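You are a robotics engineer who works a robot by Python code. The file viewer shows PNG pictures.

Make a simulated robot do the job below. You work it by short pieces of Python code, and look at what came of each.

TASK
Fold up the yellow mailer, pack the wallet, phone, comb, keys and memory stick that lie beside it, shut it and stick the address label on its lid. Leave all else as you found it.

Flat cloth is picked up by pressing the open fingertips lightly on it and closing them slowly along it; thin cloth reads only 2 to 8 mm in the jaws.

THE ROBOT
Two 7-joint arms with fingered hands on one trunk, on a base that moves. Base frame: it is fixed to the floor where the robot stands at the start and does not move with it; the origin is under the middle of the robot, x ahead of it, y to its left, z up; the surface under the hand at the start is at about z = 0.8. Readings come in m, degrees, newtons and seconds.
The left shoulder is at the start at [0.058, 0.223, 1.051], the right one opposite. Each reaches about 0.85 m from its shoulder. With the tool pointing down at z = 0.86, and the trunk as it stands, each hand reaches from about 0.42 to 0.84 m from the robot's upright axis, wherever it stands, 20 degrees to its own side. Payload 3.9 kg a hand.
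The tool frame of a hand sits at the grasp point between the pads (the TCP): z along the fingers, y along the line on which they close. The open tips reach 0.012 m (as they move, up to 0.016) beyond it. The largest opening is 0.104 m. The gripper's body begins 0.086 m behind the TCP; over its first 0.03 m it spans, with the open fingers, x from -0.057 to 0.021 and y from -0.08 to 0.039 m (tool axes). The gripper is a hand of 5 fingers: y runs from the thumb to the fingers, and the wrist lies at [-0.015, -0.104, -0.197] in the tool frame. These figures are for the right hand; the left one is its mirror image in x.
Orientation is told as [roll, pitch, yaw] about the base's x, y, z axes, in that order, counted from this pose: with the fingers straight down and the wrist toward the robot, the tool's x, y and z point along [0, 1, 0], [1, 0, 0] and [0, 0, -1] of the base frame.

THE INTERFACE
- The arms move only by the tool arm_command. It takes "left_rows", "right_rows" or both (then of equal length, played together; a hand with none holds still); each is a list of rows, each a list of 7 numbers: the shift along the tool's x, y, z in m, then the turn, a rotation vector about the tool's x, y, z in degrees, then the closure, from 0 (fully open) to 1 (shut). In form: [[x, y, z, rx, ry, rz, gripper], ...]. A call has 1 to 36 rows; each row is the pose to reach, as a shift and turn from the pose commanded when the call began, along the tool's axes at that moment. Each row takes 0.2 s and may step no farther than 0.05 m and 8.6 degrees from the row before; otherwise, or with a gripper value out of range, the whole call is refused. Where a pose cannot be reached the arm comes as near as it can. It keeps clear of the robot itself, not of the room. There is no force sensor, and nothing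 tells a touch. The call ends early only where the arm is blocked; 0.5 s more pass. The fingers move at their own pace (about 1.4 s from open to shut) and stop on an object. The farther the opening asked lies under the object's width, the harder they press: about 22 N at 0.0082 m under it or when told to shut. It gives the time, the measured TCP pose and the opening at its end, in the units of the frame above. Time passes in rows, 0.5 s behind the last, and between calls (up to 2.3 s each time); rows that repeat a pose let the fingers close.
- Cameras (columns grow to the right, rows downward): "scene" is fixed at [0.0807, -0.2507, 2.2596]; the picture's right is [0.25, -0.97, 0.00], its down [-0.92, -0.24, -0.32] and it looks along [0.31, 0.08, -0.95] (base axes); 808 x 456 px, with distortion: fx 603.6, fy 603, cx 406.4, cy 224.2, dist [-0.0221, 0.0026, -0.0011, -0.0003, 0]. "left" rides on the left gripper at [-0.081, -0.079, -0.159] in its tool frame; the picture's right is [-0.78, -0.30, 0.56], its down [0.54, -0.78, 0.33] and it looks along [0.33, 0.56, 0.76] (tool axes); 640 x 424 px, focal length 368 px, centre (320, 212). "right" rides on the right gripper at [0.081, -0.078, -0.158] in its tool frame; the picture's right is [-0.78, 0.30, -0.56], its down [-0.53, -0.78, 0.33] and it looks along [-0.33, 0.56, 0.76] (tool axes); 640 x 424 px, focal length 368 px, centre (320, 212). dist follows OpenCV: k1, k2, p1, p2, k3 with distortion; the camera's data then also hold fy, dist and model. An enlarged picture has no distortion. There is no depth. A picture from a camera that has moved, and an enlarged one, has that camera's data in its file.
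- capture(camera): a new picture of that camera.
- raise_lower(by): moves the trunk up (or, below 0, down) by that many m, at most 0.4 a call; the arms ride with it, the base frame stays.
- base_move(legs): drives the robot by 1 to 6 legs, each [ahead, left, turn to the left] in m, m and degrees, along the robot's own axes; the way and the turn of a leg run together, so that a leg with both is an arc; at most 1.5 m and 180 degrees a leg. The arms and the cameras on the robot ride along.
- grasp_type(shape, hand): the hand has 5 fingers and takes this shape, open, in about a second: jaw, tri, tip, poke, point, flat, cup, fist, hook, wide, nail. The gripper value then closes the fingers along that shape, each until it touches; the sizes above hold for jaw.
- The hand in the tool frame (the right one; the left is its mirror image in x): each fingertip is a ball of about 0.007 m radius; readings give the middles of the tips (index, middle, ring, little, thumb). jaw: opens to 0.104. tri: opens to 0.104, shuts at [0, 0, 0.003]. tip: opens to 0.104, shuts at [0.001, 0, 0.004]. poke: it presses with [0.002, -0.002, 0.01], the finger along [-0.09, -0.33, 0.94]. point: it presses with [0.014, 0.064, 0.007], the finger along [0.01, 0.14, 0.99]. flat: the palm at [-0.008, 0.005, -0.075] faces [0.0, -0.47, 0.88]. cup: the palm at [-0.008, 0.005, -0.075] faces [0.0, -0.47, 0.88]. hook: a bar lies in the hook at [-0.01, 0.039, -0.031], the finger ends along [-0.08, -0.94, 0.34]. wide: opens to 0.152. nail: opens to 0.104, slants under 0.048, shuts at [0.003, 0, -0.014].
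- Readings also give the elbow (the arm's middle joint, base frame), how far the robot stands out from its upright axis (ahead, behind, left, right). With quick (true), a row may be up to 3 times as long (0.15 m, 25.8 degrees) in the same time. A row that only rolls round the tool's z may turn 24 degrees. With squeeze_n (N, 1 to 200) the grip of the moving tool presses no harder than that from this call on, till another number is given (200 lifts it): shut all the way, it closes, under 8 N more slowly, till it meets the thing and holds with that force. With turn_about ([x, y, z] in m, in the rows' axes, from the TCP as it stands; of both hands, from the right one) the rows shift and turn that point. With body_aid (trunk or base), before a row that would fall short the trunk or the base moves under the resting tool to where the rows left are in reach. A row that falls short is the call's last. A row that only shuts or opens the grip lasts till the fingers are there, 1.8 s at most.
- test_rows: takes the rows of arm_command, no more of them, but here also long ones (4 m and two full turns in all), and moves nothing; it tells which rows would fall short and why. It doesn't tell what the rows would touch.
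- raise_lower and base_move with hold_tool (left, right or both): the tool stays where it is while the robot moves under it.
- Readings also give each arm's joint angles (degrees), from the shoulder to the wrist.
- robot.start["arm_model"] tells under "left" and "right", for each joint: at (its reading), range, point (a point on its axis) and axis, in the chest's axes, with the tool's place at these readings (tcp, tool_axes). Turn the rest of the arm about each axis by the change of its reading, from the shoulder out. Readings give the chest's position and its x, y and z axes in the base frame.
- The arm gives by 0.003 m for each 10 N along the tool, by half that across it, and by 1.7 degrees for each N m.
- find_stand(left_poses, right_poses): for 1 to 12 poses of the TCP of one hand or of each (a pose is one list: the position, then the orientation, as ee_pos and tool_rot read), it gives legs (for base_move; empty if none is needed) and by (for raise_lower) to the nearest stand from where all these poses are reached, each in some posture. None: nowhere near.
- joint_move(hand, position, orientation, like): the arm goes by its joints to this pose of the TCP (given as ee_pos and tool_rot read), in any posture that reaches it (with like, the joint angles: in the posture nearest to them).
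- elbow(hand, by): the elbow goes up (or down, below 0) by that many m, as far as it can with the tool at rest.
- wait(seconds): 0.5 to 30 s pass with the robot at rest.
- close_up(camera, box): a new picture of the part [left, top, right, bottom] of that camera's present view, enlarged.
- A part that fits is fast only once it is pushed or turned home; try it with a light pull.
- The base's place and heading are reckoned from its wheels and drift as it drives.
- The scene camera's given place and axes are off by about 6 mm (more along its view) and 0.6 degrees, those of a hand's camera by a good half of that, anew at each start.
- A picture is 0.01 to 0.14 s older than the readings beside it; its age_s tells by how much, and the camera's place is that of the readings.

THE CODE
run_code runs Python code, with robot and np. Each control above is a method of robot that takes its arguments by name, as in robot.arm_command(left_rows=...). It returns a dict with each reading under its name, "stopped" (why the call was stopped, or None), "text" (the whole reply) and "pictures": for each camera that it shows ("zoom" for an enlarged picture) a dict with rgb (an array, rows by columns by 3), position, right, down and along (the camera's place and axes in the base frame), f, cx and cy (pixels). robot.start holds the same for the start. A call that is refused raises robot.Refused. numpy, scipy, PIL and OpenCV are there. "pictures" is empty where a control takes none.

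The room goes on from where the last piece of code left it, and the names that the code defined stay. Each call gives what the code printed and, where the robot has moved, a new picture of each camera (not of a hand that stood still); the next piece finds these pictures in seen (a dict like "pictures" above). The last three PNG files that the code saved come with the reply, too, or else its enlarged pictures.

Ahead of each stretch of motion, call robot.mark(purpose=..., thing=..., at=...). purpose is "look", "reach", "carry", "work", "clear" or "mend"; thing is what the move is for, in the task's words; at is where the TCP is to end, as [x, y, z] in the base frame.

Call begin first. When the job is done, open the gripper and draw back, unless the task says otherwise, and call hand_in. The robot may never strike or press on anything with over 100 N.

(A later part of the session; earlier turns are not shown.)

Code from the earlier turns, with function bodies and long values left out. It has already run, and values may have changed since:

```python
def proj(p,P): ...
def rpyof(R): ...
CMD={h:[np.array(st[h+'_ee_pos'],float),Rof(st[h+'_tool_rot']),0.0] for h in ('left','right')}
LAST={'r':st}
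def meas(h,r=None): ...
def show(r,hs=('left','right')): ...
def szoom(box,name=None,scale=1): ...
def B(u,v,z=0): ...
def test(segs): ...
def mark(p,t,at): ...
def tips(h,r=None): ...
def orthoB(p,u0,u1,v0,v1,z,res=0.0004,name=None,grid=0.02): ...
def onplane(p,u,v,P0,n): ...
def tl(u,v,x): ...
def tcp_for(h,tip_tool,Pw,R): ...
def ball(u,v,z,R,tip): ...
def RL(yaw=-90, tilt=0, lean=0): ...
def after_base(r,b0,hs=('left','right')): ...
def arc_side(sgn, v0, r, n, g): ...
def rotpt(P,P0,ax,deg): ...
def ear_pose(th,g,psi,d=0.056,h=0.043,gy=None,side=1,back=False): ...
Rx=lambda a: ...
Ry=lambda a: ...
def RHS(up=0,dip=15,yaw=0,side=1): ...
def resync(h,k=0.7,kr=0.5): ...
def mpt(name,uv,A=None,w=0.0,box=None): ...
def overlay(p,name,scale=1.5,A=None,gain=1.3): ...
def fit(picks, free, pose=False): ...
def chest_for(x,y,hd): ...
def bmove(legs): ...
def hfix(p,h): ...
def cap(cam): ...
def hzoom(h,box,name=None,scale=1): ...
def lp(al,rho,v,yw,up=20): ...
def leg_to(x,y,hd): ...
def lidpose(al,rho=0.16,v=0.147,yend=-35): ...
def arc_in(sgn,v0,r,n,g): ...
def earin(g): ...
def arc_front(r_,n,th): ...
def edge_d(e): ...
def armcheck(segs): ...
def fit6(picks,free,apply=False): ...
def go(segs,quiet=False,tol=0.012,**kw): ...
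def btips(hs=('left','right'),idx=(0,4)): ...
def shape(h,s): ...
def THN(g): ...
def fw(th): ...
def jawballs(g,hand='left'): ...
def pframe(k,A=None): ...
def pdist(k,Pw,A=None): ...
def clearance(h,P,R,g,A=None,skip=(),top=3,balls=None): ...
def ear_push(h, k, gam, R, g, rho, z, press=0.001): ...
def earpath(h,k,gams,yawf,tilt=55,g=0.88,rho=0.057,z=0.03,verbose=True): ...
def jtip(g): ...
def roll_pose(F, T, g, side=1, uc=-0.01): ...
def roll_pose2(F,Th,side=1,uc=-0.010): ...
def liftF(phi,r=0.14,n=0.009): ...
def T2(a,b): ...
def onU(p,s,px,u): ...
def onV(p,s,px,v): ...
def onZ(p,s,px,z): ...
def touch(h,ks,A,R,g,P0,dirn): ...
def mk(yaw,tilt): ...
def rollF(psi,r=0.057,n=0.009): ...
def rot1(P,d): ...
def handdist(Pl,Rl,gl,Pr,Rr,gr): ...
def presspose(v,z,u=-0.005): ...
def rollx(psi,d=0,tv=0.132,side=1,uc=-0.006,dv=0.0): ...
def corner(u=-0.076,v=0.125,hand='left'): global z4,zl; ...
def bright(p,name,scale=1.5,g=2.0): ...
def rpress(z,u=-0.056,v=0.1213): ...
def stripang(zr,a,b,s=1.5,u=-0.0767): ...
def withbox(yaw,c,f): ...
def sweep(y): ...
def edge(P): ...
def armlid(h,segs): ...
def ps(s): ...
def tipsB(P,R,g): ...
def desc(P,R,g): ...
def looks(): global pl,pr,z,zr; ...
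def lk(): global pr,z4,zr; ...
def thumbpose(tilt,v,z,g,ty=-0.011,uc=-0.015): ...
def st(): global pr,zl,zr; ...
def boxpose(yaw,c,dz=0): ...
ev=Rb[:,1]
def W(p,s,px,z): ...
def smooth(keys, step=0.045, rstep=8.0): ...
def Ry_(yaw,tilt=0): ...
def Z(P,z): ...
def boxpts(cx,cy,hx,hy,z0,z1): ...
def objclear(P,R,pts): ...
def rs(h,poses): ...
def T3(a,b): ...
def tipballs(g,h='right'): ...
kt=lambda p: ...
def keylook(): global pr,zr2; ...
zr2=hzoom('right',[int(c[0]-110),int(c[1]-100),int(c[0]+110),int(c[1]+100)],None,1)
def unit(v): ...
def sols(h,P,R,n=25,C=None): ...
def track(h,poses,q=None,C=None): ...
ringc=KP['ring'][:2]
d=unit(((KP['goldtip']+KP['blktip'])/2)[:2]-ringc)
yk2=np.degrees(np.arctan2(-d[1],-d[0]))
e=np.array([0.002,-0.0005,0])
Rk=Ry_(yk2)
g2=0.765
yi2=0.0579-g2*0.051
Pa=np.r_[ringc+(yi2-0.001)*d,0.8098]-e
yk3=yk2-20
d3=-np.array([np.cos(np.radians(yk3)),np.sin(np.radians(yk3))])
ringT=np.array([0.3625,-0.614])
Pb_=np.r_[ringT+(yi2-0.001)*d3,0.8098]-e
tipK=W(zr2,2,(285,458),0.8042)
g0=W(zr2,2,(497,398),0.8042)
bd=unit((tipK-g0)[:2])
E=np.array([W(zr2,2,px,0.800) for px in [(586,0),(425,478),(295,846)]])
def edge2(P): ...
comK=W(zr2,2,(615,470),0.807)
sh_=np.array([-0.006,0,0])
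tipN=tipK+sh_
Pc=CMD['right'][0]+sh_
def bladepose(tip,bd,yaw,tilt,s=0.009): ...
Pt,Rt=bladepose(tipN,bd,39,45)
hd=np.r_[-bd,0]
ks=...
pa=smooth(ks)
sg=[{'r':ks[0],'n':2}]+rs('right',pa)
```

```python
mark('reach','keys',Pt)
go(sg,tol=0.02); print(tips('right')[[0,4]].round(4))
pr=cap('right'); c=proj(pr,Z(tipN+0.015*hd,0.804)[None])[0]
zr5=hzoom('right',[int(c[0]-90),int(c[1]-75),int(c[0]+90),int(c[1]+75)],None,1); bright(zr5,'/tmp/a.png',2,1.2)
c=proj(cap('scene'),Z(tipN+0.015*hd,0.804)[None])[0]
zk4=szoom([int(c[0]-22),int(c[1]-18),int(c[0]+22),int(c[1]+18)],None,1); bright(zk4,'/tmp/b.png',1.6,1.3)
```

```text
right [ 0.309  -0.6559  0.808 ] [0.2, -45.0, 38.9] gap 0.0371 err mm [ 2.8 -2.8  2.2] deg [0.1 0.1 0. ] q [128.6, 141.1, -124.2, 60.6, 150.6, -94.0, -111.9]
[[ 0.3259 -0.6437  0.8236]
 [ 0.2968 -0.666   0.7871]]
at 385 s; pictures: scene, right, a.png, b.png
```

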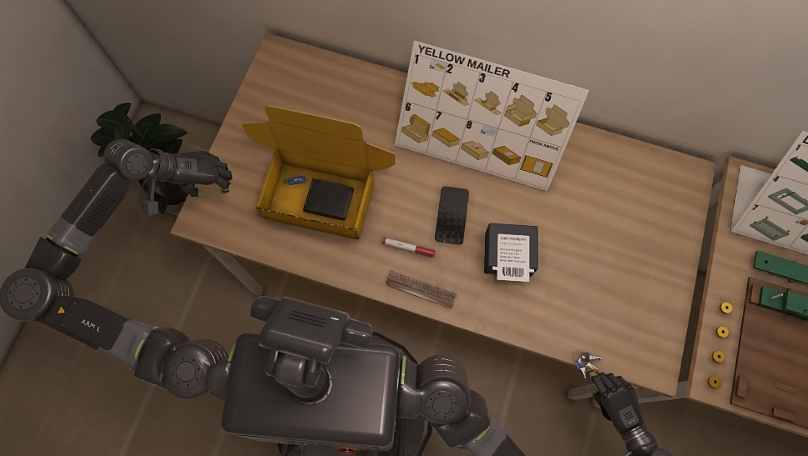

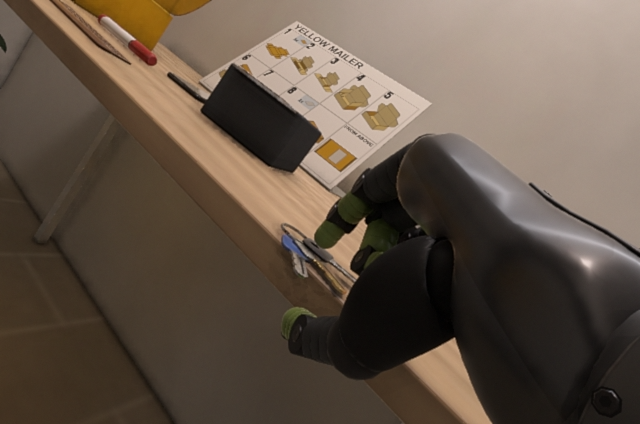

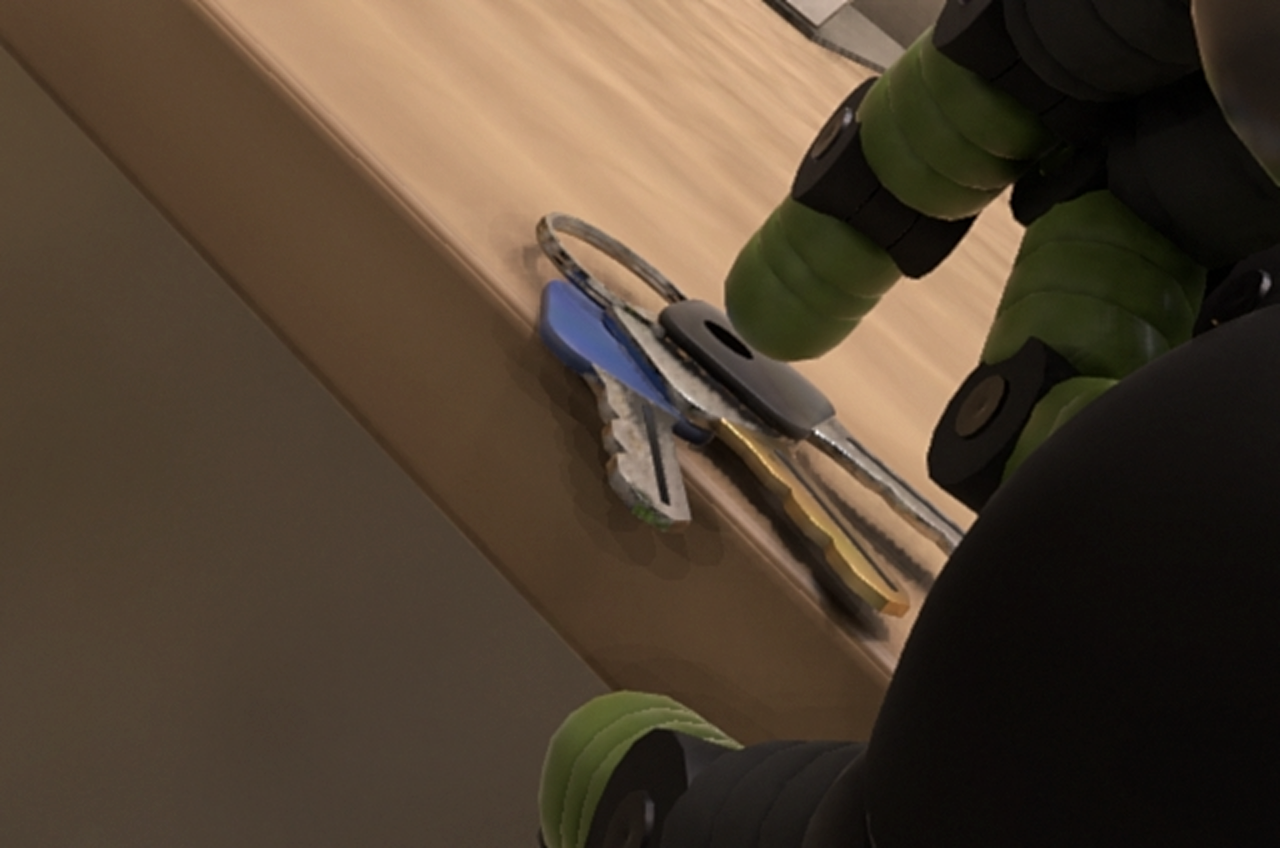

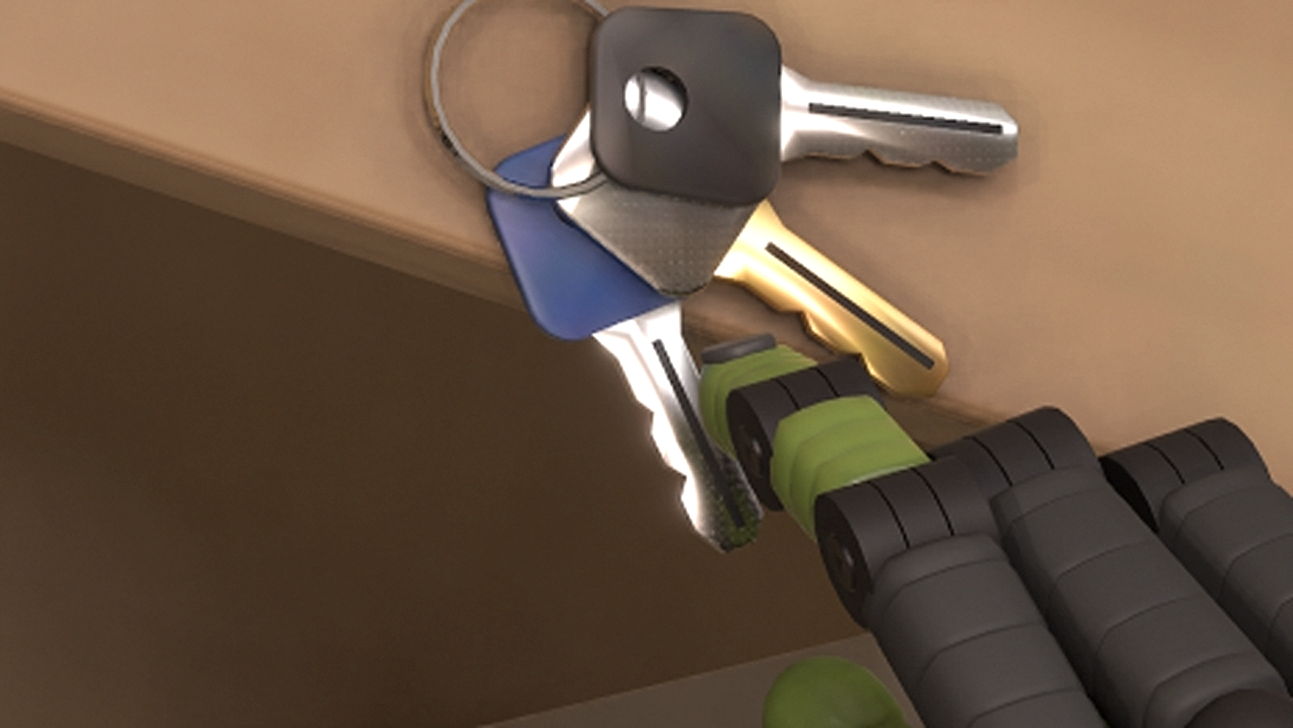

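```python
T=tips('right')
oi=T[0]-W(zk4,1.6,(752,392),T[0][2]); ot=T[4]-W(zk4,1.6,(828,720),T[4][2]); print(oi.round(4),ot.round(4)); osc=(oi+ot)/2
tipS=W(zk4,1.6,(738,547),0.8045)+osc; rootS=W(zk4,1.6,(640,320),0.8045)+osc; print(tipS,rootS,tipN)
# cross-check with the hand camera
for X in (tipS,rootS,T[0],T[4]): print((proj(zr5,X[None])[0]*2).round())
```

```text
[ 0.0006  0.0021 -0.    ] [ 0.0007  0.0047 -0.    ]
[ 0.311  -0.6489  0.8045] [ 0.334  -0.6333  0.8045] [ 0.3152 -0.6473  0.8042]
[653. 502.]
[635. 390.]
[788. 312.]
[608. 799.]
at 385 s; pictures: none, as the robot has not moved
```

```python
bd=unit((tipS-rootS)[:2]); hd=np.r_[-bd,0]
Pt,Rt=bladepose(tipS,bd,38,45,s=0.011); e=np.array([0.002,-0.0018,0.0024])
go([{'r':(Pt-e,Rt,0.68),'n':3}],tol=0.02); T=tips('right'); print(T[[0,4]].round(4))
lat=np.array([bd[1],-bd[0],0])
for X in (T[0],T[4]): print('along from tip %.4f lateral %.4f'%((X-tipS)@hd,(X-tipS)@lat))
pr=cap('right'); c=proj(pr,Z(tipN+0.015*hd,0.804)[None])[0]
zr5=hzoom('right',[int(c[0]-70),int(c[1]-60),int(c[0]+70),int(c[1]+60)],None,1); bright(zr5,'/tmp/a.png',1.6,1.2)
c=proj(cap('scene'),Z(tipN+0.015*hd,0.804)[None])[0]
zk4=szoom([int(c[0]-22),int(c[1]-18),int(c[0]+22),int(c[1]+18)],None,1); bright(zk4,'/tmp/b.png',1.6,1.3)
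```

```text
right [ 0.3235 -0.6364  0.806 ] [0.3, -45.2, 38.1] gap 0.0342 err mm [0.4 0.7 2.6] deg [ 0.3 -0.   0.3] q [128.7, 143.5, -124.4, 67.1, 149.9, -89.1, -110.2]
[[ 0.3387 -0.6241  0.8201]
 [ 0.3111 -0.6451  0.7861]]
along from tip 0.0368 lateral 0.0050
along from tip 0.0022 lateral 0.0031
at 387 s; pictures: scene, right, a.png, b.png
```

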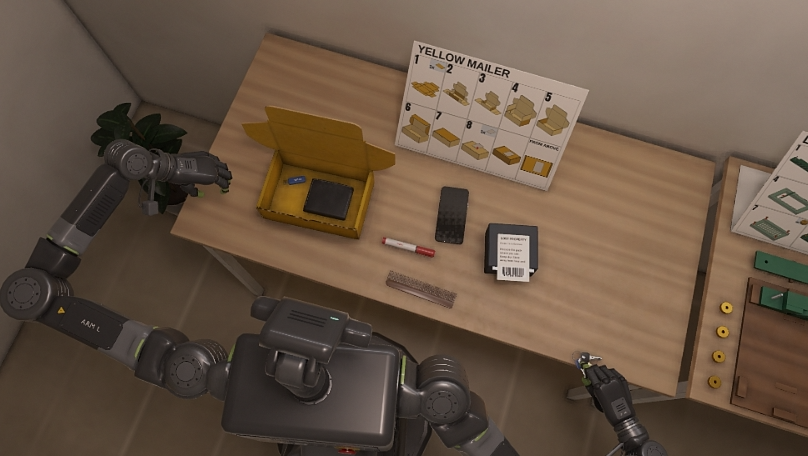

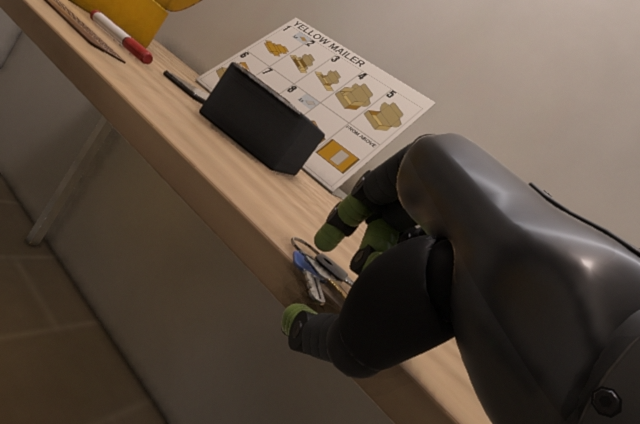

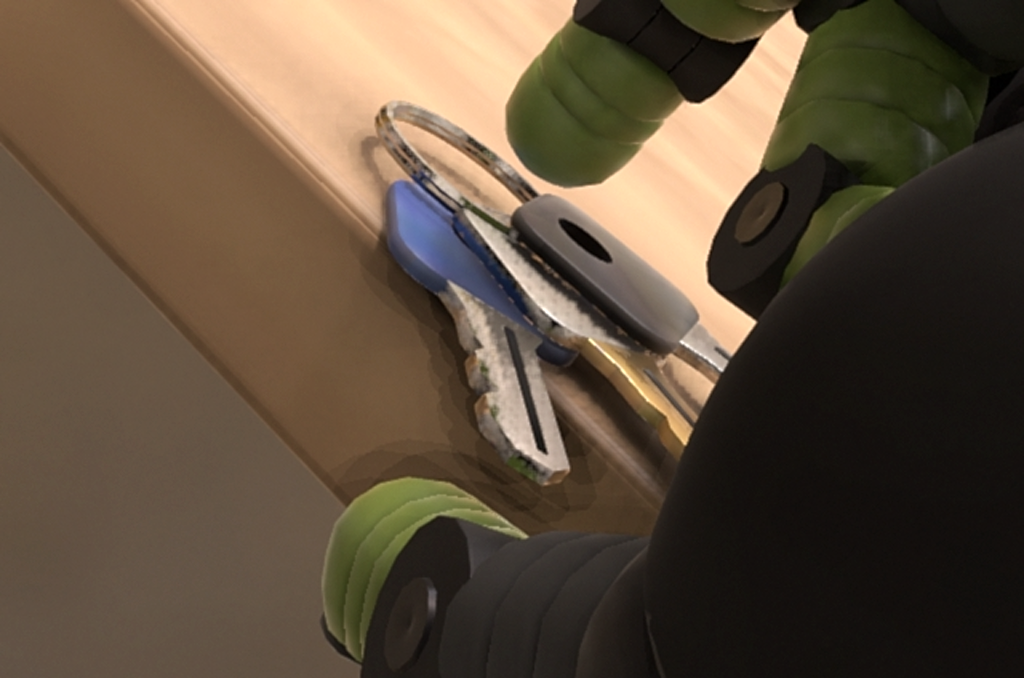

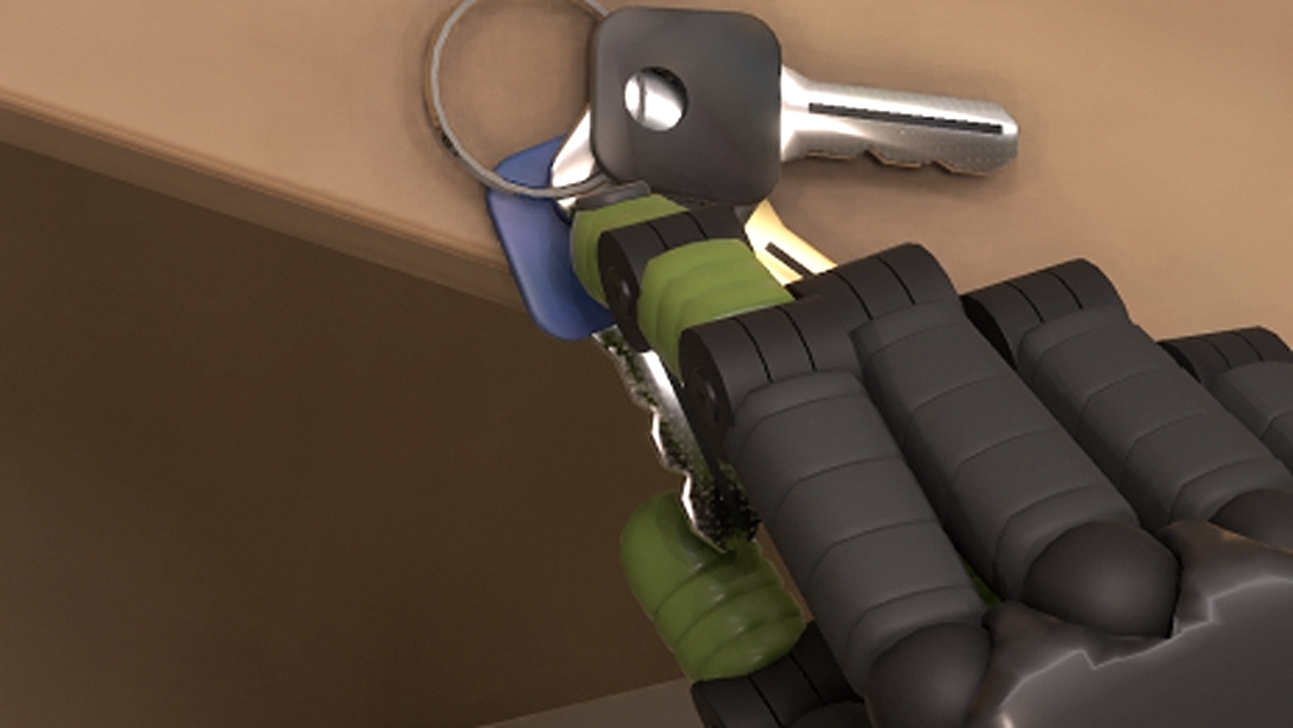

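```python
Pg=CMD['right'][0]-0.002*lat+0.001*hd
mark('carry','keys',B(-0.02,0.06,0.04))
go([{'r':(Pg,Rt,0.86),'n':2},{'r':(Pg+[0,0,0.003],Rt,1.0),'n':2},{'r':(Pg+[0,0,0.012]+0.002*hd,Rt,1.0),'n':3}],tol=0.02,squeeze_n=15); print(LAST['r']['right_fingertips'])
pr=cap('right'); c=proj(pr,meas('right',LAST['r'])[0][None])[0]
zr5=hzoom('right',[int(c[0]-70),int(c[1]-60),int(c[0]+70),int(c[1]+60)],None,1); bright(zr5,'/tmp/a.png',1.6,1.2)
c=proj(cap('scene'),Z(tipN+0.015*hd,0.804)[None])[0]
zk4=szoom([int(c[0]-22),int(c[1]-22),int(c[0]+22),int(c[1]+14)],None,1); bright(zk4,'/tmp/b.png',1.6,1.3)
```

```text
right [ 0.3282 -0.6386  0.8191] [0.2, -45.4, 38.1] gap 0.0062 err mm [ 1.5 -1.6  3.7] deg [ 0.4 -0.2  0.2] q [127.9, 143.3, -123.0, 68.7, 150.4, -88.4, -108.5]
[[0.0037, 0.0049, 0.0032], [-0.0085, -0.004, -0.0512], [-0.0248, -0.0067, -0.0592], [-0.0365, -0.0088, -0.0648], [0.001, -0.0077, 0.0009]]
at 388 s; pictures: scene, right, a.png, b.png
```

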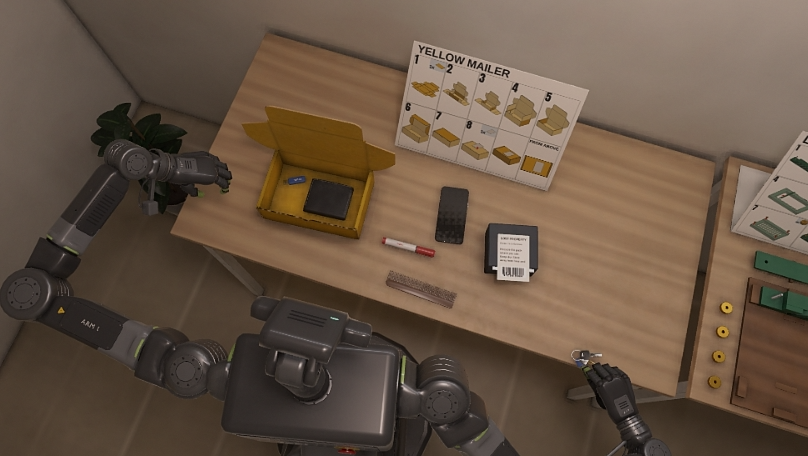

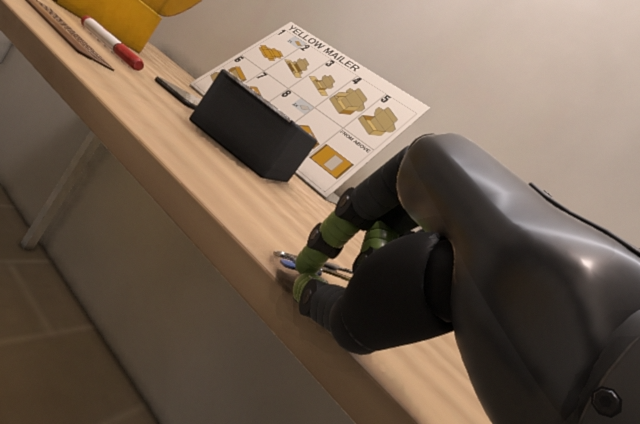

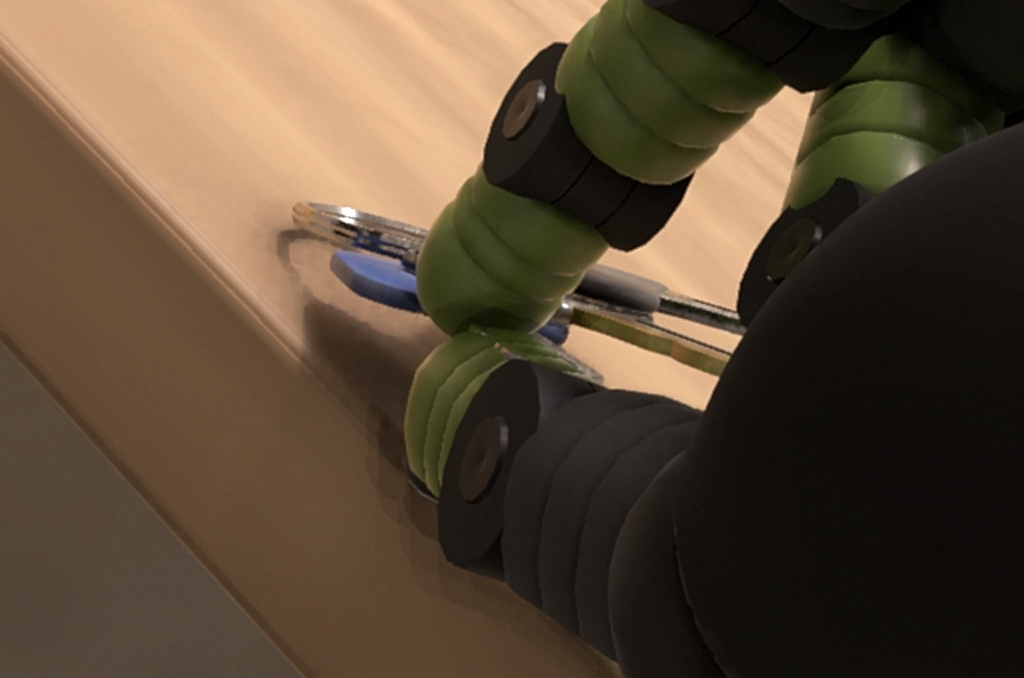

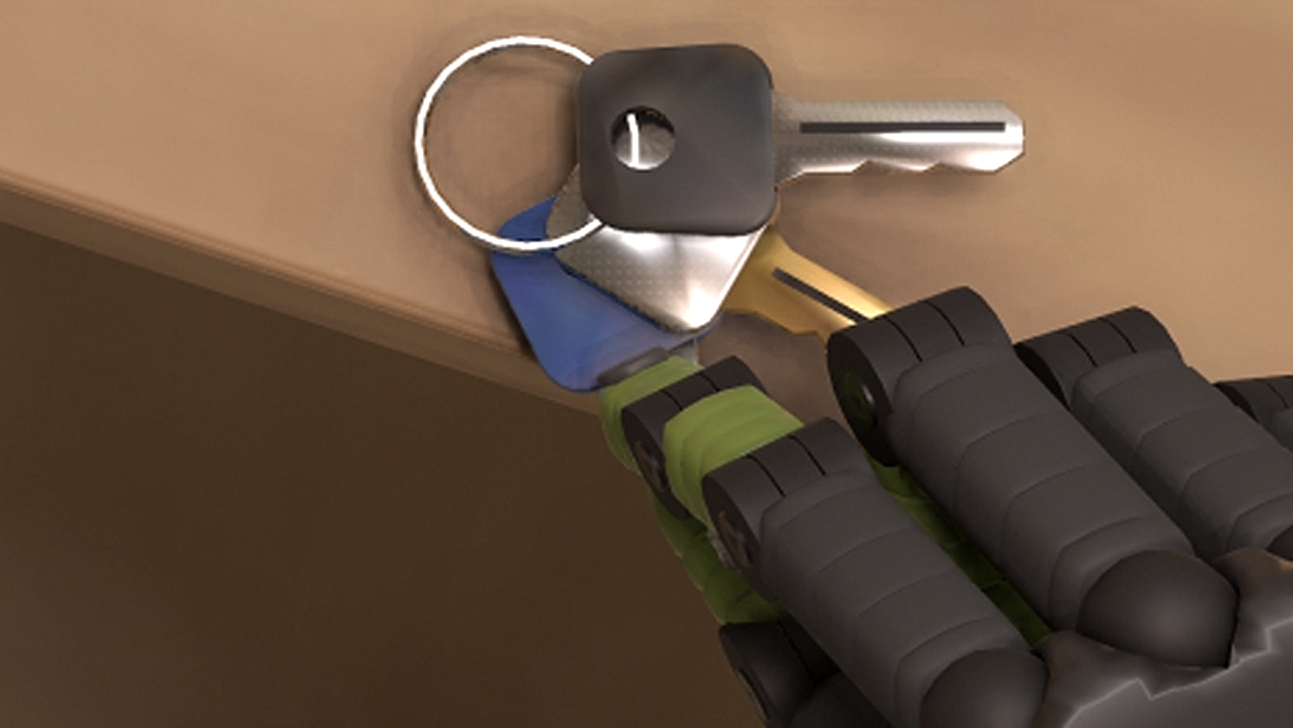

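```python
P1=CMD['right'][0].copy()
go([{'r':(P1+[0.008,0.004,0.018],Rt,1.0),'n':2},{'r':(P1+[0.05,0.012,0.05],Ry_(42,40),1.0),'n':3}],tol=0.02); print(LAST['r']['right_fingertips'])
pr=cap('right'); c=proj(pr,meas('right',LAST['r'])[0][None])[0]
zr5=hzoom('right',[int(c[0]-90),int(c[1]-70),int(c[0]+90),int(c[1]+70)],None,1); bright(zr5,'/tmp/a.png',1.6,1.2)
c=proj(cap('scene'),meas('right',LAST['r'])[0][None])[0]
zk4=szoom([int(c[0]-25),int(c[1]-25),int(c[0]+25),int(c[1]+14)],None,1); bright(zk4,'/tmp/b.png',1.6,1.3)
```

```text
right [ 0.3782 -0.6237  0.8684] [0.1, -40.3, 41.7] gap 0.0037 err mm [1.5 1.3 3. ] deg [ 0.3 -0.2 -0.2] q [121.9, 137.6, -118.9, 79.7, 150.2, -79.9, -100.1]
[[0.0021, 0.0044, 0.0034], [-0.0075, -0.0026, -0.0593], [-0.0244, -0.0053, -0.0645], [-0.0373, -0.0058, -0.0711], [-0.0001, -0.0062, 0.0012]]
at 390 s; pictures: scene, right, a.png, b.png
```

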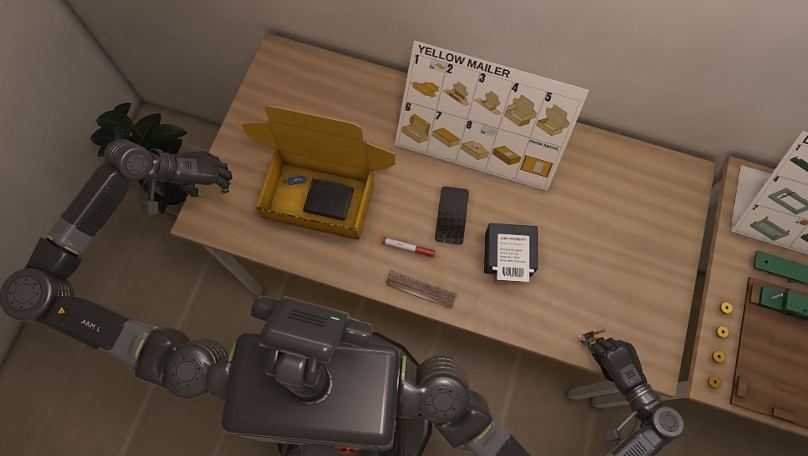

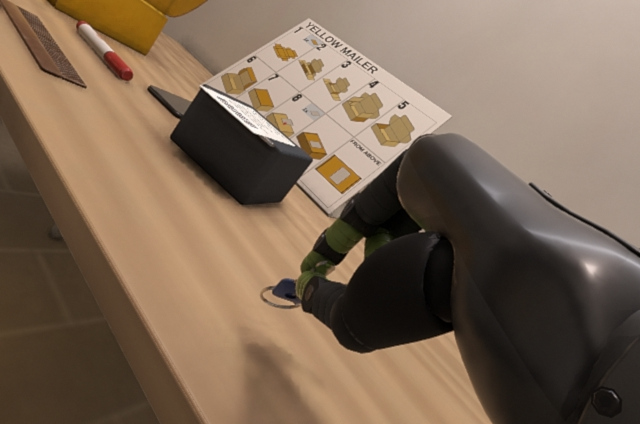

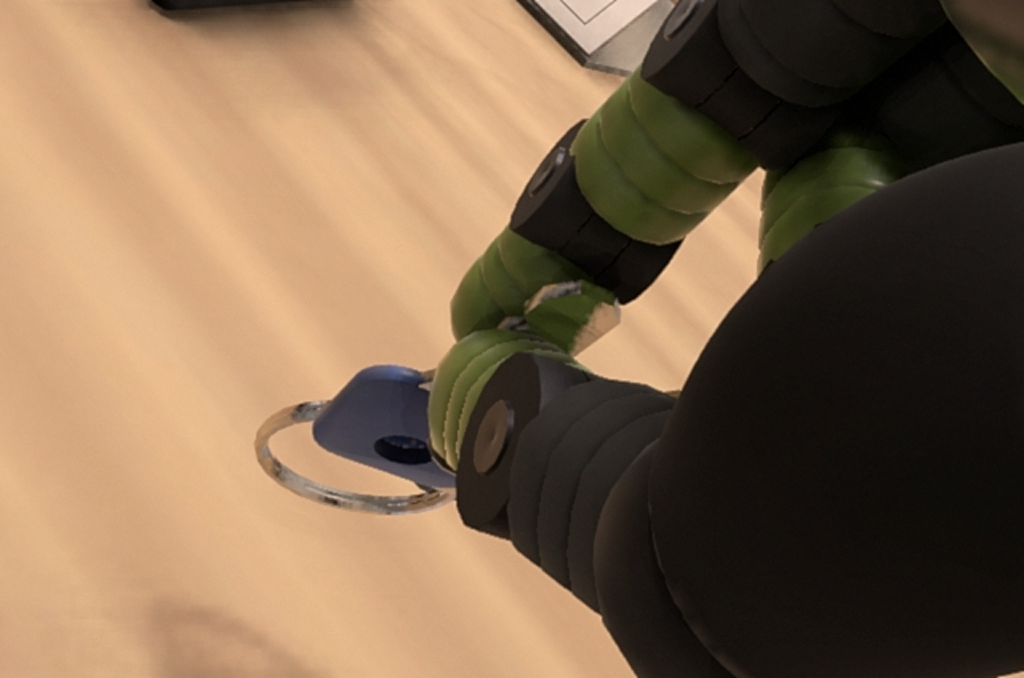

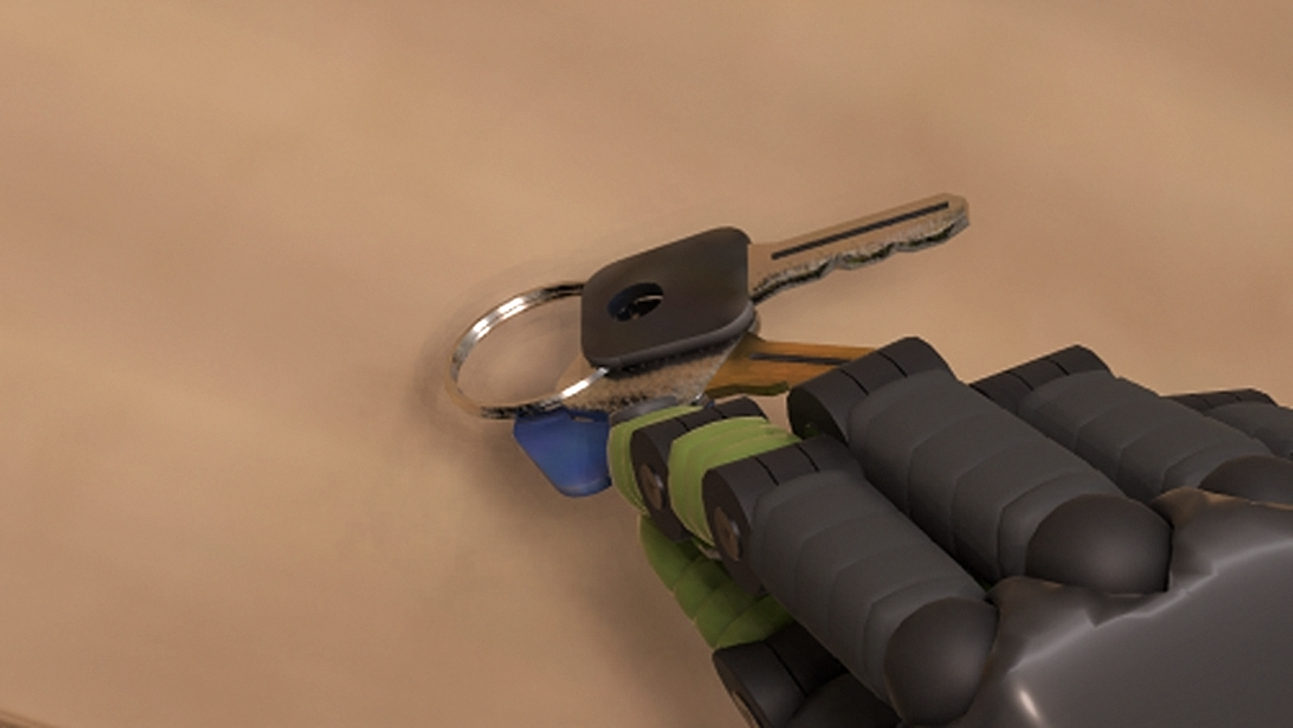

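```python
Rp=RL(90,32); Pp=B(-0.040,0.072,0.046)
ks=[tuple(CMD['right']),(np.array([0.46,-0.565,0.945]),Ry_(48,35),1.0),(np.array([0.55,-0.36,0.995]),Ry_(60,32),1.0),(np.array([0.55,-0.10,0.995]),Ry_(80,32),1.0),(B(-0.042,0.03,0.165),Rp,1.0),(B(-0.040,0.068,0.115),Rp,1.0),(Pp+[0,0,0.014],Rp,1.0)]
pa=smooth(ks,step=0.04)
kp=np.array([[0.024,0.003,0.04],[0.008,0.003,0.054],[-0.02,0.007,0.05],[-0.052,0.007,0.03],[-0.035,0.004,0.005]])
for p in pa[-9:]: print(p[0].round(3),clearance('right',p[0],p[1],1.0,balls=tipballs(1.0),top=2),objclear(p[0],p[1],kp)[0],handdist(*CMD['left'],p[0],p[1],0.9)[0])
print(clearance('right',Pp,Rp,0.55,balls=tipballs(0.55),top=4))
sg=rs('right',pa); test(sg); armcheck(sg)
```

```text
[ 0.549 -0.059  0.994] [(75.5, 'flR', 'curl'), (87.4, 'lid', 'curl')] [(62.0, 'flR')] 299.8
[ 0.546 -0.018  0.992] [(72.4, 'tuck', 'curl'), (72.5, 'flR', 'curl')] [(63.2, 'lid')] 258.4
[0.543 0.024 0.988] [(62.4, 'tuck', 'b'), (70.8, 'lid', 'b')] [(65.3, 'lid')] 217.1
[0.54  0.064 0.983] [(62.0, 'tuck', 'b'), (68.6, 'lid', 'b')] [(64.9, 'front')] 177.9
[0.538 0.1   0.976] [(61.5, 'tuck', 'b'), (65.7, 'lid', 'b')] [(58.0, 'front')] 143.1
[0.537 0.131 0.968] [(59.8, 'tuck', 'b'), (60.7, 'lid', 'b')] [(50.5, 'front')] 115.0
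[0.537 0.159 0.939] [(55.2, 'front', 't4'), (58.8, 'lid', 'b')] [(29.0, 'front')] 93.9
[0.537 0.169 0.903] [(32.3, 'front', 't0'), (36.8, 'inL', 't0')] [(15.2, 'front')] 93.5
[0.537 0.171 0.863] [(24.7, 'inL', 'd0'), (24.7, 'stL', 'd0')] [(13.1, 'inL')] 110.1
[(10.5, 'inL', 't0'), (14.6, 'stL', 'd0'), (15.0, 'eFL', 't0'), (17.2, 'base', 't4')]
25 rows: every row is in reach
right fingertips at the last pose, as now bent (base frame): [[0.536, 0.175, 0.866], [0.548, 0.138, 0.915], [0.565, 0.133, 0.919], [0.577, 0.129, 0.923], [0.538, 0.166, 0.862]]
right clearance 0.173 (24, array([ 0.56 , -0.021,  0.975])) ik err 0.0 elbow range 81.0 121.0
at 390 s; pictures: scene
```

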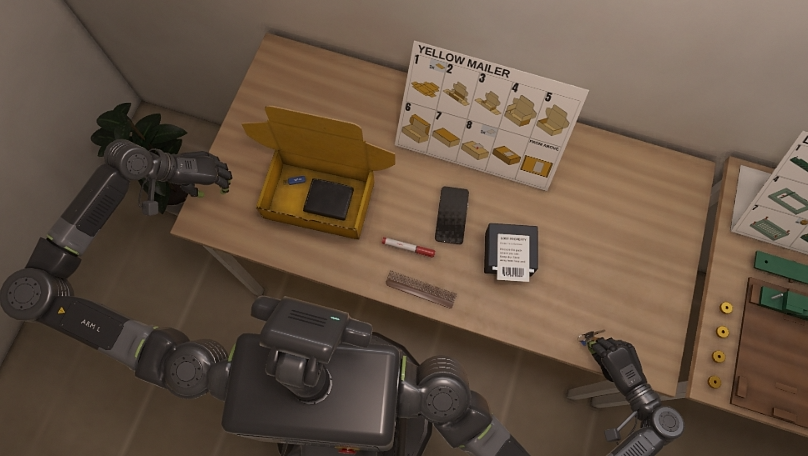

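```python
print(len(sg), sg[0], sg[-1])
print(Pp, rpyof(Rp))
show(LAST['r']) if 'show' in globals() else None
import inspect
```

```text
25 {'r': (array([ 0.4044, -0.6112,  0.8941]), array([[-0.692 ,  0.5645,  0.45  ],
       [ 0.7219,  0.5419,  0.4303],
       [-0.001 ,  0.6226, -0.7825]]), 1.0), 'n': 1, 'v': 0.05, 'w': 8.55} {'r': (array([0.5369, 0.1713, 0.863 ]), array([[-0.9991, -0.0363, -0.0227],
       [-0.0428,  0.8473,  0.5294],
       [ 0.    ,  0.5299, -0.848 ]]), 1.0), 'n': 1, 'v': 0.05, 'w': 8.55}
[0.5369 0.1713 0.849 ] [  0.     -32.      92.4545]
left [0.4749 0.2998 0.9819] [0.2, 0.2, -59.5] gap 0.0359 err mm [-2.6 -1.6  1.9] deg [ 0.3 -0.1 -0.1] q [106.5, 75.3, -97.7, 101.4, 120.7, -67.6, -48.3]
right [ 0.3782 -0.6237  0.8684] [0.1, -40.3, 41.7] gap 0.0037 err mm [1.5 1.3 3. ] deg [ 0.3 -0.2 -0.2] q [121.9, 137.6, -118.9, 79.7, 150.2, -79.9, -100.1]
at 390 s; pictures: none, as the robot has not moved
```

```python
for s in sg: print(np.round(s['r'][0],3), np.round(rpyof(s['r'][1]),0))
mark('carry','keys',Pp)
r=go(sg)
```

```text
[ 0.404 -0.611  0.894] [ -0. -39.  44.]
[ 0.43  -0.594  0.92 ] [ -0. -37.  46.]
[ 0.453 -0.573  0.94 ] [ -0. -36.  47.]
[ 0.473 -0.549  0.953] [ -0. -35.  49.]
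[ 0.494 -0.519  0.966] [ -0. -34.  51.]
[ 0.513 -0.484  0.977] [ -0. -34.  53.]
[ 0.531 -0.447  0.986] [ -0. -33.  55.]
[ 0.543 -0.408  0.992] [ -0. -33.  57.]
[ 0.55  -0.37   0.995] [ -0. -32.  59.]
[ 0.55  -0.333  0.995] [  0. -32.  62.]
[ 0.55  -0.295  0.995] [  0. -32.  65.]
[ 0.55  -0.256  0.995] [ -0. -32.  68.]
[ 0.55  -0.217  0.995] [  0. -32.  71.]
[ 0.55  -0.178  0.995] [  0. -32.  74.]
[ 0.55  -0.138  0.995] [ -0. -32.  77.]
[ 0.55  -0.099  0.995] [ -0. -32.  80.]
[ 0.549 -0.059  0.994] [  0. -32.  82.]
[ 0.546 -0.018  0.992] [ -0. -32.  84.]
[0.543 0.024 0.988] [  0. -32.  86.]
[0.54  0.064 0.983] [  0. -32.  88.]
[0.538 0.1   0.976] [  0. -32.  90.]
[0.537 0.131 0.968] [  0. -32.  92.]
[0.537 0.159 0.939] [  0. -32.  92.]
[0.537 0.169 0.903] [  0. -32.  92.]
[0.537 0.171 0.863] [  0. -32.  92.]
right [0.5384 0.1703 0.8647] [0.1, -32.1, 92.5] gap 0.0035 err mm [ 1.5 -1.   1.7] deg [0.1 0.1 0.1] q [78.9, 14.8, -97.6, 82.6, 130.7, -13.9, -57.5]
at 396 s; pictures: scene, right
```

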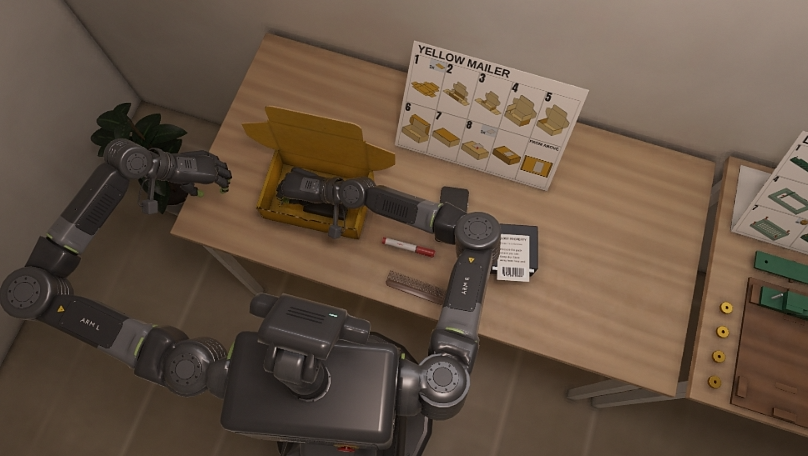

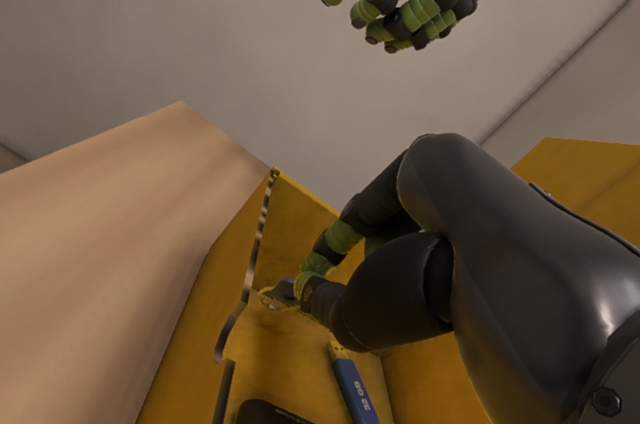

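```python
p=hzoom('right',[210,230,390,350],'z1.png')
s=szoom([240,130,400,250],'z2.png')
```

```text
at 396 s; pictures: z1.png, z2.png
```

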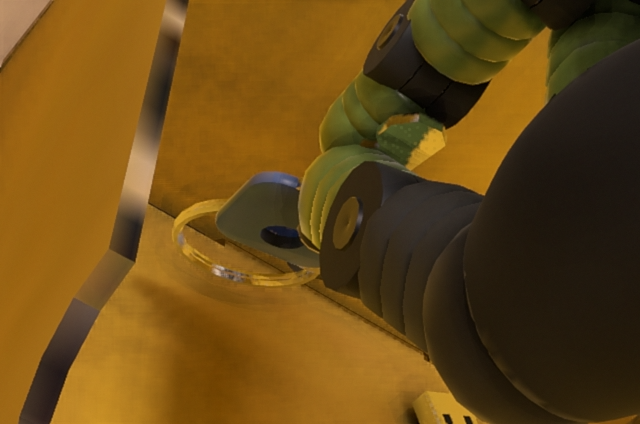

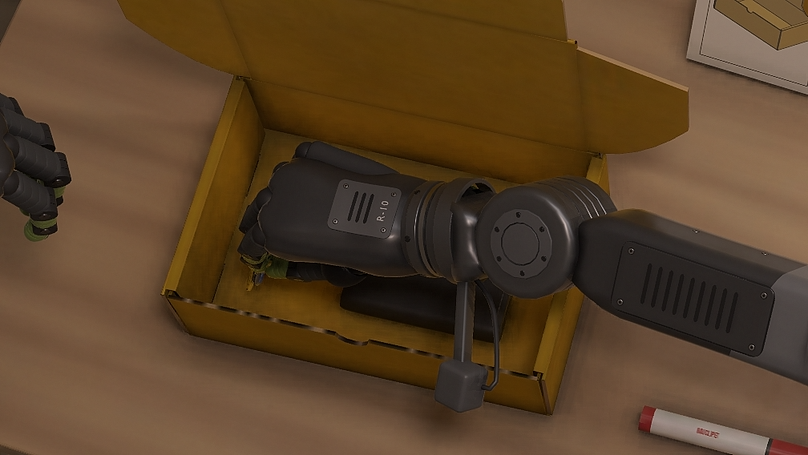

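```python
r=go([{'r':(Pp-[0,0,0.002],Rp,1.0),'n':2}])
P1=Pp-0.020*ev+[0,0,0.004]
P2=Pp-0.030*ev+[0,0,0.05]
P3=Pp-0.075*ev+[0,0,0.115]
mark('clear','keys',P3)
sg=[{'r':(Pp-[0,0,0.002],Rp,0.70),'n':2},{'r':(P1,Rp,0.60),'n':3},{'r':(P2,Rp,0.60),'n':2},{'r':(P3,Rp,0.60),'n':2}]
r=go(sg,squeeze_n=200)
s=szoom([240,130,400,250],'z2.png')
```

```text
right [0.5369 0.1687 0.8507] [0.2, -32.2, 92.7] gap 0.0035 err mm [ 0.  -2.6  3.7] deg [0.2 0.2 0.4] q [76.9, 14.3, -97.5, 80.9, 134.3, -14.1, -63.0]
right [0.5405 0.0956 0.9676] [0.1, -32.1, 92.6] gap 0.04 err mm [ 0.4 -0.7  3.6] deg [0.1 0.1 0.2] q [94.3, 28.7, -100.8, 98.6, 136.4, -15.8, -51.0]
at 401 s; pictures: scene, right, z2.png
```

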